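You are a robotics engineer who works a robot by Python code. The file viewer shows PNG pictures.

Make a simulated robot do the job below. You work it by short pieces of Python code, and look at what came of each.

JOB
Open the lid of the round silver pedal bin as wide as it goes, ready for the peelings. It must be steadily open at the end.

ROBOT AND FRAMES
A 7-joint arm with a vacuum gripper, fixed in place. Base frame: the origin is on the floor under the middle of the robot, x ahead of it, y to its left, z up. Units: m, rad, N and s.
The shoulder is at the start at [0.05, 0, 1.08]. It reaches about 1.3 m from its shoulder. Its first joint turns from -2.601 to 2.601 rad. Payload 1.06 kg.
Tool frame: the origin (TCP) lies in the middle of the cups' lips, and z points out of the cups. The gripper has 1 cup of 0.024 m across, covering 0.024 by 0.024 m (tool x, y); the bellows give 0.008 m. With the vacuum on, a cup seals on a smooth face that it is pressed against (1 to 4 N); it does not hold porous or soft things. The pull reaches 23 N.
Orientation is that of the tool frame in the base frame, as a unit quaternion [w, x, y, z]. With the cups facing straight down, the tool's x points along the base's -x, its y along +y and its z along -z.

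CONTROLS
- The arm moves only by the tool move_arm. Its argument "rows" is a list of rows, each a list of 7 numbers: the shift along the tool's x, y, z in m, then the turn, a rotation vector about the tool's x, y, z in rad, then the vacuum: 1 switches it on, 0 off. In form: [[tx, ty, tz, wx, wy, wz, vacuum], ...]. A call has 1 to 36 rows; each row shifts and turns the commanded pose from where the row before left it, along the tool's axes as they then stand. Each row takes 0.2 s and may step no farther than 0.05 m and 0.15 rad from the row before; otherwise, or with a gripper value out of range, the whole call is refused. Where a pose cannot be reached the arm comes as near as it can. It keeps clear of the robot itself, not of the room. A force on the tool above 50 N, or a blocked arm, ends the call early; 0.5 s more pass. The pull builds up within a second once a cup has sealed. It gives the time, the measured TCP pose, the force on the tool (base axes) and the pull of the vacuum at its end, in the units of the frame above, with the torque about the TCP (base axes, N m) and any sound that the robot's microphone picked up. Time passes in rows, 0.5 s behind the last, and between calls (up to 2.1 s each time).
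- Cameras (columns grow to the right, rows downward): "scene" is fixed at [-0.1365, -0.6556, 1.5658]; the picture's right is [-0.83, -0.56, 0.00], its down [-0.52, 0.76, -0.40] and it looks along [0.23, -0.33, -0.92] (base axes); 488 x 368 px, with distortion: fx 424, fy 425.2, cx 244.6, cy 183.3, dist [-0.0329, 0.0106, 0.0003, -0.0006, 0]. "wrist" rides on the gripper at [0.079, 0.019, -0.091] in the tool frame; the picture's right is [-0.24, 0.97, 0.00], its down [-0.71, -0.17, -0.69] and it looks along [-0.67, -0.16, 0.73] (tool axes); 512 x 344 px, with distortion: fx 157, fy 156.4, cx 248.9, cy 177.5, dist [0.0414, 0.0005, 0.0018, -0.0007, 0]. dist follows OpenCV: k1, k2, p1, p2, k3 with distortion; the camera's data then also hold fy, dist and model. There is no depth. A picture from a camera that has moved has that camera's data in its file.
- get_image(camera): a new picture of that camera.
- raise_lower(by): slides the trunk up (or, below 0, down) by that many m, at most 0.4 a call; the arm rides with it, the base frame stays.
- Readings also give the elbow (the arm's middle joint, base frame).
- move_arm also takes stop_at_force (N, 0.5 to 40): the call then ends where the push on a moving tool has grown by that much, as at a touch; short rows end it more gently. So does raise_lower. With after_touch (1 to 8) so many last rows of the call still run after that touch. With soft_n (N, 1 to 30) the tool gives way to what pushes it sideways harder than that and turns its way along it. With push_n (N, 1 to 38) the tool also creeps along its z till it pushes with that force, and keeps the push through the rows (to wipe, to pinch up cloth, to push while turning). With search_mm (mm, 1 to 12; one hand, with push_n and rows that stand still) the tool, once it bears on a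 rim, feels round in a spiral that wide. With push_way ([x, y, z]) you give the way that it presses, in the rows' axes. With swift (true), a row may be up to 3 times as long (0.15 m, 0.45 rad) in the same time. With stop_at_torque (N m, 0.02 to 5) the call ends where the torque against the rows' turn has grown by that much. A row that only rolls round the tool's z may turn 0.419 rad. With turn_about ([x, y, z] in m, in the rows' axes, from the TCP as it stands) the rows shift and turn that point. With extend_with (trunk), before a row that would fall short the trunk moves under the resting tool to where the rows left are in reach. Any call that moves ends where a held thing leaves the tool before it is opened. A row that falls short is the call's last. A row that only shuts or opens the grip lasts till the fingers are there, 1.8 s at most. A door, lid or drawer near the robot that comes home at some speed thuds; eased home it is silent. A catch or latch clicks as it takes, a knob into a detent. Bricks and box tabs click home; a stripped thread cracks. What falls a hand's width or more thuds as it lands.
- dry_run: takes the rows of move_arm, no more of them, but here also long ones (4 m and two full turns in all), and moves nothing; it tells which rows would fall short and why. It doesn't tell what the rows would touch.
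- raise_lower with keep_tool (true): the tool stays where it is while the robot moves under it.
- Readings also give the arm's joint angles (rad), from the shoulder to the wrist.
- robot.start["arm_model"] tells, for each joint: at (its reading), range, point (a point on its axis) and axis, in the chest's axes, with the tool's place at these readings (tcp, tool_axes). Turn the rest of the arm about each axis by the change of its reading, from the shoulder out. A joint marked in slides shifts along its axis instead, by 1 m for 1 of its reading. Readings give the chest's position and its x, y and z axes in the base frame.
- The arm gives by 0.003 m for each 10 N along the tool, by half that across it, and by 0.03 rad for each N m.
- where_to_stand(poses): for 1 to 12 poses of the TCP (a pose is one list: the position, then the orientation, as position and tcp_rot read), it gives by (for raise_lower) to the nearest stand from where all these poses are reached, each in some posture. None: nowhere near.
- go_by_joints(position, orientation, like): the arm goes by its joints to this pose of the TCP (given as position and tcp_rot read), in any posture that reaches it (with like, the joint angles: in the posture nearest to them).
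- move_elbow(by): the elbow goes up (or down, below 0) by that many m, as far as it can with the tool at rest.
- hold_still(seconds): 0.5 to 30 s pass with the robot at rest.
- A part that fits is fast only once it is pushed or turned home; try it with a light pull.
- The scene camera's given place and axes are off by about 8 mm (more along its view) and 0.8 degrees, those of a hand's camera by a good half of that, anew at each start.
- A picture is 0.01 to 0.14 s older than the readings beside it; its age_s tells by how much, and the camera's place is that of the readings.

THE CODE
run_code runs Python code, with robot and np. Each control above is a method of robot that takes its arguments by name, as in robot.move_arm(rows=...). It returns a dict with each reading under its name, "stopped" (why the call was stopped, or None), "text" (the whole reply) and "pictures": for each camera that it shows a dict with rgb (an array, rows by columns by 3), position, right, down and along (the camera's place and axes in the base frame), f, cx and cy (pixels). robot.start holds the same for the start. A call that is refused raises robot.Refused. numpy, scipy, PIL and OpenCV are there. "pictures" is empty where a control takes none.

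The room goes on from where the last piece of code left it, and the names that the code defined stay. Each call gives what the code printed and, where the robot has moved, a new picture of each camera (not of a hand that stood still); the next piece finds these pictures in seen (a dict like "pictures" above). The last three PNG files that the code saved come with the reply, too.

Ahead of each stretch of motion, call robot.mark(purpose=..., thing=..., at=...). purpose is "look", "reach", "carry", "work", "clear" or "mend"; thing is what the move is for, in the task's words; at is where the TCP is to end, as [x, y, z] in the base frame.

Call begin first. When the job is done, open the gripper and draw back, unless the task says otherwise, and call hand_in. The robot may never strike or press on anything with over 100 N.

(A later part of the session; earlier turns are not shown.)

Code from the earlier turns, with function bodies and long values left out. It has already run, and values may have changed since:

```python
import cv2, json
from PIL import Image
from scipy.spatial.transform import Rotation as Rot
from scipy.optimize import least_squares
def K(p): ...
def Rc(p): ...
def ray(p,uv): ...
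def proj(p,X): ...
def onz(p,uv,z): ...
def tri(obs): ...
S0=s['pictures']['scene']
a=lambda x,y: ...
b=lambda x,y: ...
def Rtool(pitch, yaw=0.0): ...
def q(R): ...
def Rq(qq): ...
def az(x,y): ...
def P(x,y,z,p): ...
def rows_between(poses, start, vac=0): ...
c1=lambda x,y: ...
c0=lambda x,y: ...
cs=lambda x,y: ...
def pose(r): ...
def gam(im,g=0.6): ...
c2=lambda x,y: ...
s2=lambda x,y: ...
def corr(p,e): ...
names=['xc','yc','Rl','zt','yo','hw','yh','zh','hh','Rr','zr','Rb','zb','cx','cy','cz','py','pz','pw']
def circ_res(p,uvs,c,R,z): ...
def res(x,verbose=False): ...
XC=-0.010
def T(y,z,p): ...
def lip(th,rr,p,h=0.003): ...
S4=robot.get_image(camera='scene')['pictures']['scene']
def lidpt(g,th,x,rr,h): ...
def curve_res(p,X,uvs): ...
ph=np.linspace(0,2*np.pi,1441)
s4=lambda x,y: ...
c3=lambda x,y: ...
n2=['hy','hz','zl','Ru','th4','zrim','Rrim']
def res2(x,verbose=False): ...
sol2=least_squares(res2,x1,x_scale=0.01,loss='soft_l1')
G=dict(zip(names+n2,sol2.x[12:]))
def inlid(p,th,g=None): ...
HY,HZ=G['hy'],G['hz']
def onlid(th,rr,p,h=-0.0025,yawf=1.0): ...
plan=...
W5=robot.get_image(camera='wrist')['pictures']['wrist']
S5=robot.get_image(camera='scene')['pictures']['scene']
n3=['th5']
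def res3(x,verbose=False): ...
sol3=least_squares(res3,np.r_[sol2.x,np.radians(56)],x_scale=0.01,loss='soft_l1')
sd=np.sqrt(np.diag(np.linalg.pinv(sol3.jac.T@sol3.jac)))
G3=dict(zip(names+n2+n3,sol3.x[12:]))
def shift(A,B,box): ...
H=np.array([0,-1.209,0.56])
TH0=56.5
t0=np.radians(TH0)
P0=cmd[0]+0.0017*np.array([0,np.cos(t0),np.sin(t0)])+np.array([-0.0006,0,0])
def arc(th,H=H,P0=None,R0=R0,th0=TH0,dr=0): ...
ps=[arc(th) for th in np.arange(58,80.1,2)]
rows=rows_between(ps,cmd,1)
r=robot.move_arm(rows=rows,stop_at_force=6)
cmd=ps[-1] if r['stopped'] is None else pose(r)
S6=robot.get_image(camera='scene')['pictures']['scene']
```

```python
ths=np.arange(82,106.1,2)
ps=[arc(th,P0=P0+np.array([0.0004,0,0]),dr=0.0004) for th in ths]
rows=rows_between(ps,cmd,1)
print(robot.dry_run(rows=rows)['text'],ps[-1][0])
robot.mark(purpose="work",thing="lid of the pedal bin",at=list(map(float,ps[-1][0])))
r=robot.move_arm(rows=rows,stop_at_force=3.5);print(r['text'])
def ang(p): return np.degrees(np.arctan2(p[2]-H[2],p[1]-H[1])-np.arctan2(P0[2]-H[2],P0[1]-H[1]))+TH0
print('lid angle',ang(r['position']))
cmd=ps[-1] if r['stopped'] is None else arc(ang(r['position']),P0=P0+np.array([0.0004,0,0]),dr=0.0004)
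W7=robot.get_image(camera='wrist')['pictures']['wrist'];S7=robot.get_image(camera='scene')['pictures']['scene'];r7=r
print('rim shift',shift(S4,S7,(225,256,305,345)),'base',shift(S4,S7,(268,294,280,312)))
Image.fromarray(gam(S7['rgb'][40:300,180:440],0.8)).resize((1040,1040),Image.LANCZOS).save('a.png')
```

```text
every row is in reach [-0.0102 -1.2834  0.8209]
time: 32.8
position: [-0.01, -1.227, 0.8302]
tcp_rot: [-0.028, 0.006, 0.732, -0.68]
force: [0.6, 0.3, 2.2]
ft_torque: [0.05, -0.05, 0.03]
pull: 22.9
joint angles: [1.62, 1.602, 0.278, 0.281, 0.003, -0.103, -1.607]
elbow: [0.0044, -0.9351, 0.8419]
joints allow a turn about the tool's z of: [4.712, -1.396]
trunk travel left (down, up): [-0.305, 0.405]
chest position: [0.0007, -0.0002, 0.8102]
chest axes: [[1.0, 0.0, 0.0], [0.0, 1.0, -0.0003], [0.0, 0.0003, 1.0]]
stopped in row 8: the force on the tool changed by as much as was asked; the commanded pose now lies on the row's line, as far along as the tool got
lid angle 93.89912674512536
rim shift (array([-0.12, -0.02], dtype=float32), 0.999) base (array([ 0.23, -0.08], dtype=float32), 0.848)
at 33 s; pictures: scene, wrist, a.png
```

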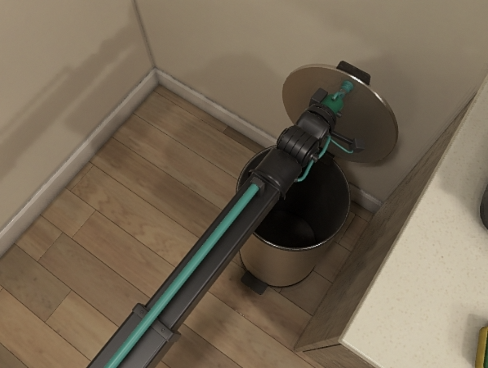

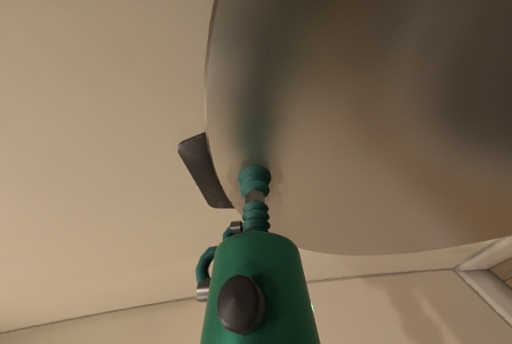

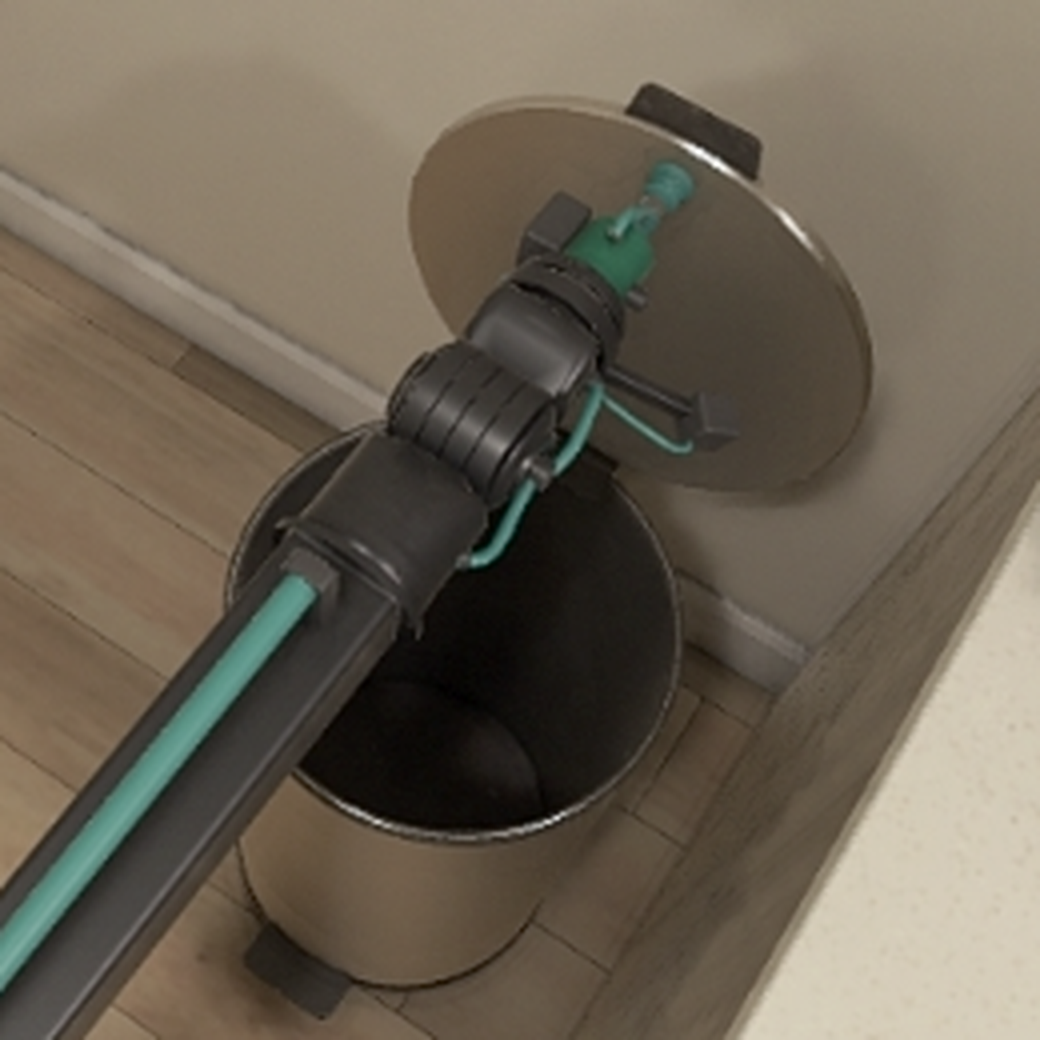

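```python
ths=np.arange(96,108.1,2)
PP=P0+np.array([0.0005,0,0])
ps=[arc(th,P0=PP,dr=0.0009) for th in ths]
rows=rows_between(ps,cmd,1)
print(robot.dry_run(rows=rows)['text'],ps[-1][0])
robot.mark(purpose="work",thing="lid of the pedal bin",at=list(map(float,ps[-1][0])))
r=robot.move_arm(rows=rows,stop_at_force=4);print(r['text'])
print('lid angle',ang(r['position']))
cmd=ps[-1] if r['stopped'] is None else arc(ang(r['position']),P0=PP,dr=0.0009)
W8=robot.get_image(camera='wrist')['pictures']['wrist'];S8=robot.get_image(camera='scene')['pictures']['scene'];r8=r
print('rim shift',shift(S4,S8,(225,256,305,345)),'base',shift(S4,S8,(268,294,280,312)))
Image.fromarray(gam(S8['rgb'][40:300,180:440],0.8)).resize((1040,1040),Image.LANCZOS).save('a.png')
```

```text
every row is in reach [-0.0101 -1.2926  0.8186]
time: 33.7
position: [-0.01, -1.2275, 0.8302]
tcp_rot: [-0.028, 0.005, 0.733, -0.68]
force: [0.6, 0.5, 2.5]
ft_torque: [0.05, -0.01, 0.0]
pull: 22.6
joint angles: [1.62, 1.602, 0.278, 0.281, 0.005, -0.105, -1.609]
elbow: [0.0072, -0.9367, 0.838]
joints allow a turn about the tool's z of: [4.712, -1.396]
trunk travel left (down, up): [-0.305, 0.405]
chest position: [0.0007, -0.0002, 0.8102]
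chest axes: [[1.0, 0.0, 0.0], [0.0, 1.0, -0.0003], [0.0, 0.0003, 1.0]]
stopped in row 1: the force on the tool changed by as much as was asked; the commanded pose now lies on the row's line, as far along as the tool got
lid angle 94.00466998608414
rim shift (array([-0.11, -0.06], dtype=float32), 0.998) base (array([ 0.38, -0.21], dtype=float32), 0.918)
at 34 s; pictures: scene, wrist, a.png
```

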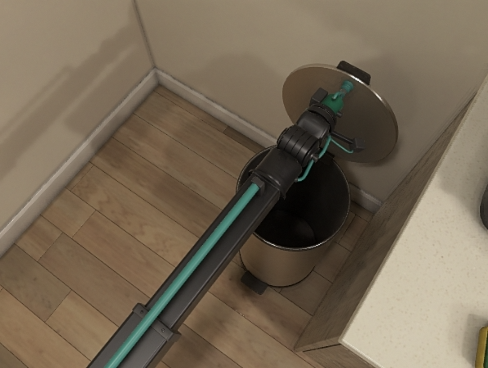

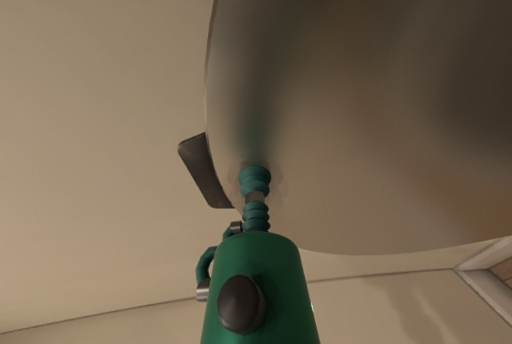

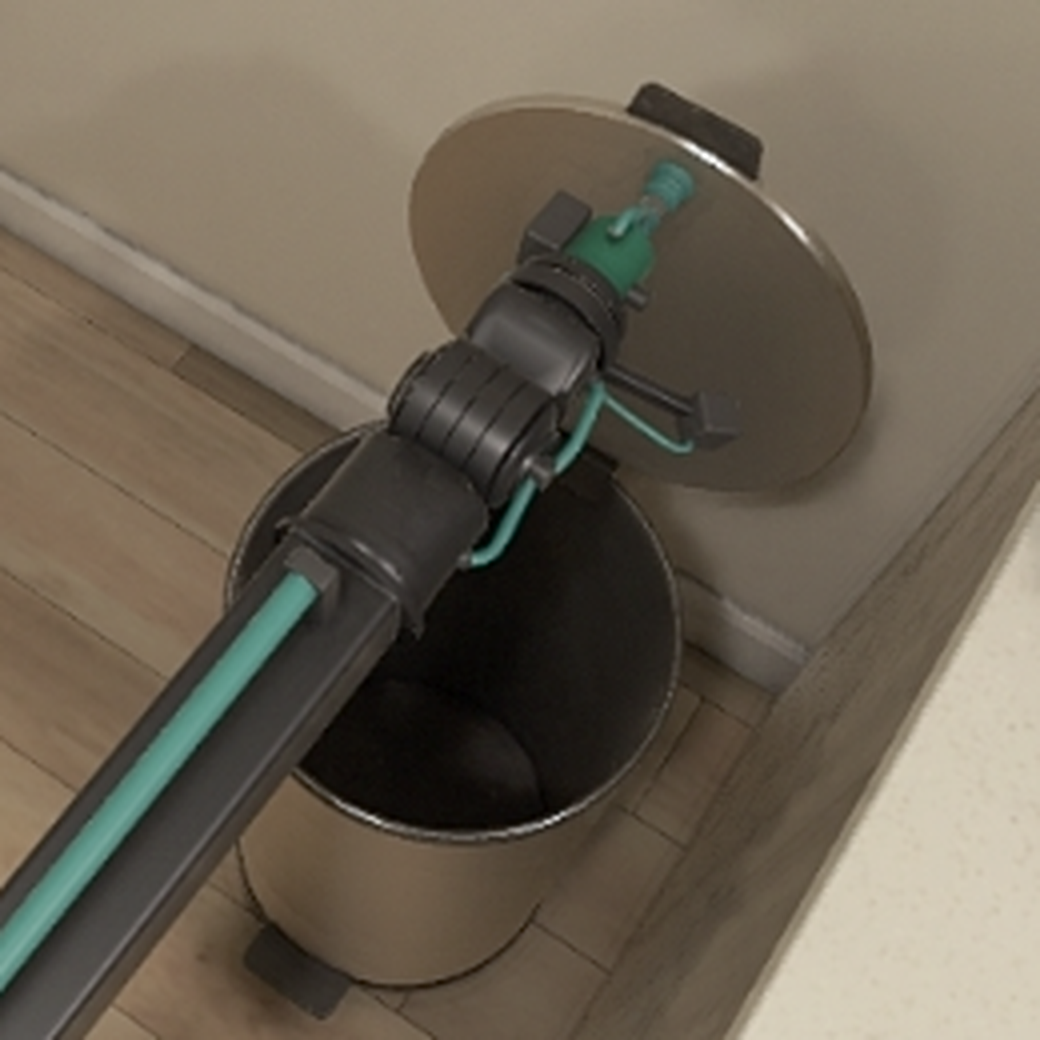

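```python
zt=cmd[1].apply([0,0,1])
robot.mark(purpose="clear",thing="lid of the pedal bin",at=list(map(float,cmd[0]-0.04*zt)))
r=robot.move_arm(rows=[[0,0,0,0,0,0,0]]);print(r['text'])
if r['pull']<1.5:
    r=robot.move_arm(rows=[[0,0,-d,0,0,0,0] for d in (0.004,0.008,0.014,0.014)]);print(r['text'])
    cmd=(cmd[0]-0.04*zt,cmd[1])
S9=robot.get_image(camera='scene')['pictures']['scene']
print('lid shift',shift(S8,S9,(55,82,335,385)),shift(S8,S9,(95,150,380,405)))
Image.fromarray(gam(S9['rgb'][40:300,180:440],0.8)).resize((1040,1040),Image.LANCZOS).save('a.png')
```

```text
time: 34.2
position: [-0.0094, -1.2288, 0.8279]
tcp_rot: [-0.028, 0.005, 0.733, -0.68]
force: [0.4, 1.2, -0.7]
mean force: [0.52, 1.03, 1.29]
ft_torque: [0.01, 0.03, 0.01]
pull: 0.0
joint angles: [1.62, 1.602, 0.278, 0.281, 0.005, -0.105, -1.609]
elbow: [0.0051, -0.9375, 0.8389]
joints allow a turn about the tool's z of: [4.712, -1.396]
trunk travel left (down, up): [-0.305, 0.405]
chest position: [0.0006, -0.0005, 0.8102]
chest axes: [[1.0, -0.0001, 0.0001], [0.0001, 1.0, 0.0001], [-0.0001, -0.0001, 1.0]]
time: 35.5
position: [-0.0087, -1.1876, 0.8312]
tcp_rot: [-0.028, 0.005, 0.733, -0.68]
force: [0.0, 0.0, -0.9]
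ft_torque: [-0.02, 0.01, 0.0]
pull: 0.1
joint angles: [1.62, 1.606, 0.257, 0.26, 0.003, -0.108, -1.607]
elbow: [0.007, -0.8992, 0.841]
joints allow a turn about the tool's z of: [4.712, -1.396]
trunk travel left (down, up): [-0.305, 0.405]
chest position: [0.0006, -0.0006, 0.8102]
chest axes: [[1.0, 0.0, 0.0001], [0.0, 1.0, 0.0002], [-0.0001, -0.0002, 1.0]]
lid shift (array([-0.03, -0.01], dtype=float32), 0.999) (array([0.01, 0.01], dtype=float32), 1.0)
at 35 s; pictures: scene, wrist, a.png
```

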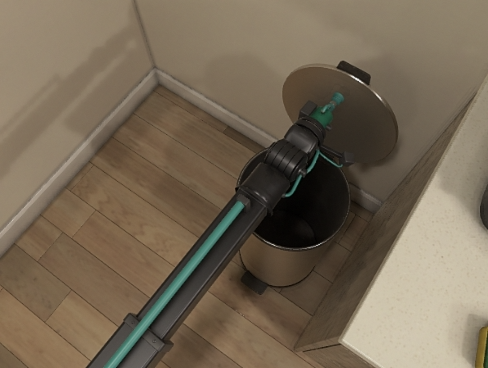

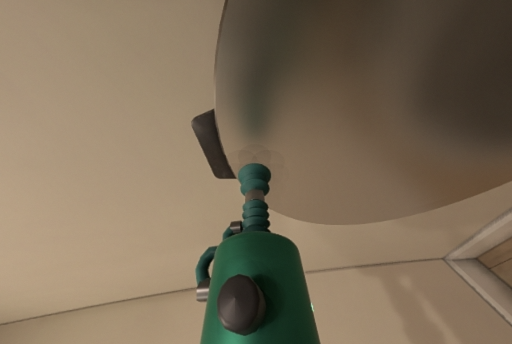

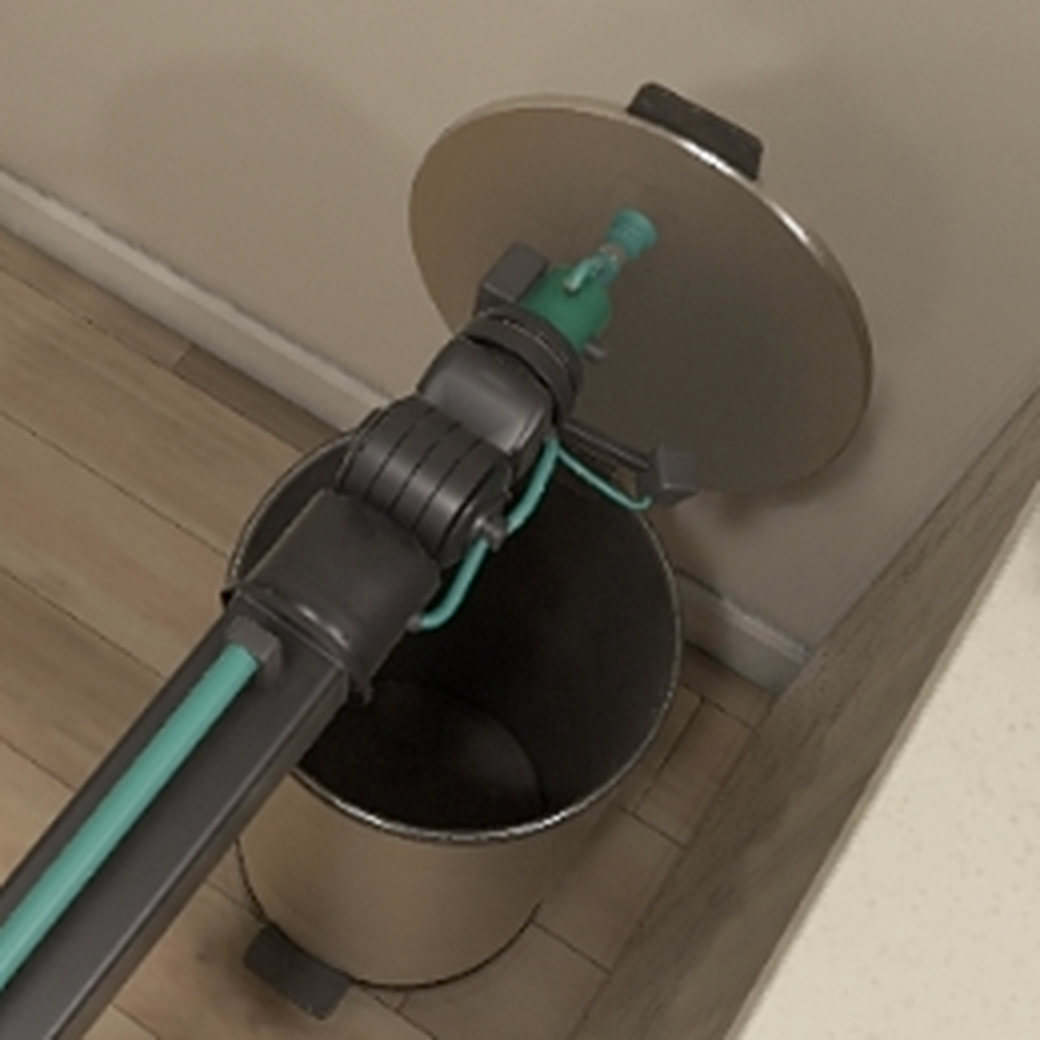

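```python
steps=[0.015,0.03,0.045,0.045,0.045,0.045,0.045,0.035,0.02,0.01]
end=cmd[0]-sum(steps)*zt
rows=[[0,0,-d,0,0,0,0] for d in steps]
d=robot.dry_run(rows=rows);print(d['text'],end)
robot.mark(purpose="clear",thing="lid of the pedal bin",at=list(map(float,end)))
r=robot.move_arm(rows=rows);print(r['text'])
S10=robot.get_image(camera='scene')['pictures']['scene']
print('lid shift',shift(S8,S10,(55,82,335,385)),shift(S8,S10,(95,150,380,405)))
print('bin base vs start',shift(S0,S10,(268,294,275,312)))
sc=corr(S10,sol3.x[6:12])
f=lambda x,y:((x+.5)/4-.5+180,(y+.5)/4-.5+40)
def rr_(th): return np.r_[proj(sc,lidpt(G3,th[0],G3['hw'],G3['yo']-G3['hy'],G3['zt']-G3['hz']))[0]-f(647,81),proj(sc,lidpt(G3,th[0],-G3['hw'],G3['yo']-G3['hy'],G3['zt']-G3['hz']))[0]-f(765,141)]
so=least_squares(rr_,[1.6]);print('lid angle from picture',np.degrees(so.x),so.fun)
Image.fromarray(gam(S10['rgb'][40:300,180:440],0.8)).resize((1040,1040),Image.LANCZOS).save('a.png')
```

```text
every row is in reach [ 0.0082 -0.8539  0.8566]
time: 37.9
position: [0.0085, -0.8547, 0.8559]
tcp_rot: [-0.028, 0.005, 0.733, -0.68]
force: [-1.0, 0.6, -0.3]
ft_torque: [-0.01, -0.03, 0.0]
pull: 0.0
joint angles: [1.62, 1.662, 0.091, 0.094, 0.002, -0.162, -1.607]
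elbow: [0.0217, -0.5621, 0.8615]
joints allow a turn about the tool's z of: [4.712, -1.396]
trunk travel left (down, up): [-0.305, 0.405]
chest position: [0.0006, -0.0005, 0.8102]
chest axes: [[1.0, 0.0, 0.0001], [0.0, 1.0, 0.0001], [-0.0001, -0.0001, 1.0]]
lid shift (array([-0.03, -0.01], dtype=float32), 0.999) (array([-0.03, -0.01], dtype=float32), 1.0)
bin base vs start (array([-0.07, -0.09], dtype=float32), 0.985)
lid angle from picture [94.2547] [0.6391 0.1266 0.8518 0.9726]
at 38 s; pictures: scene, wrist, a.png
```

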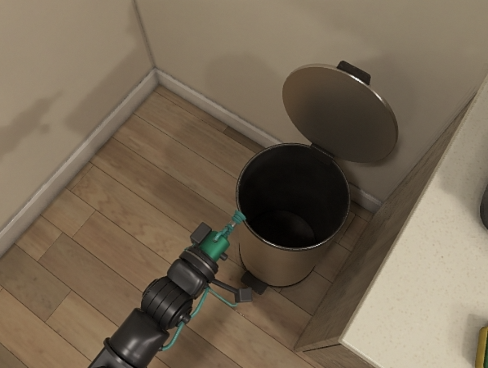

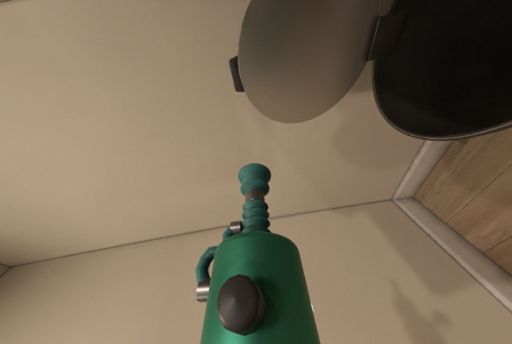

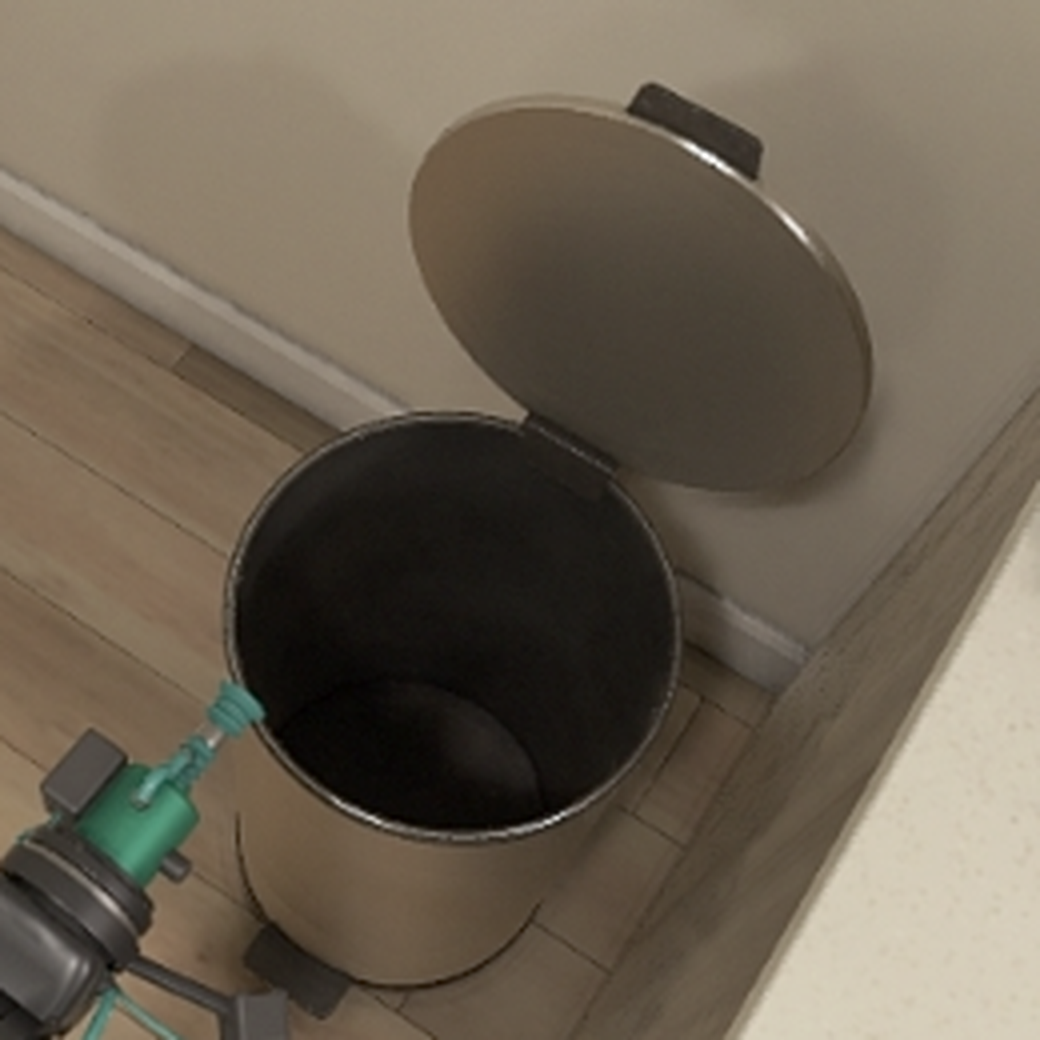

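Request:
hand_in()

```text
Handed in.
```

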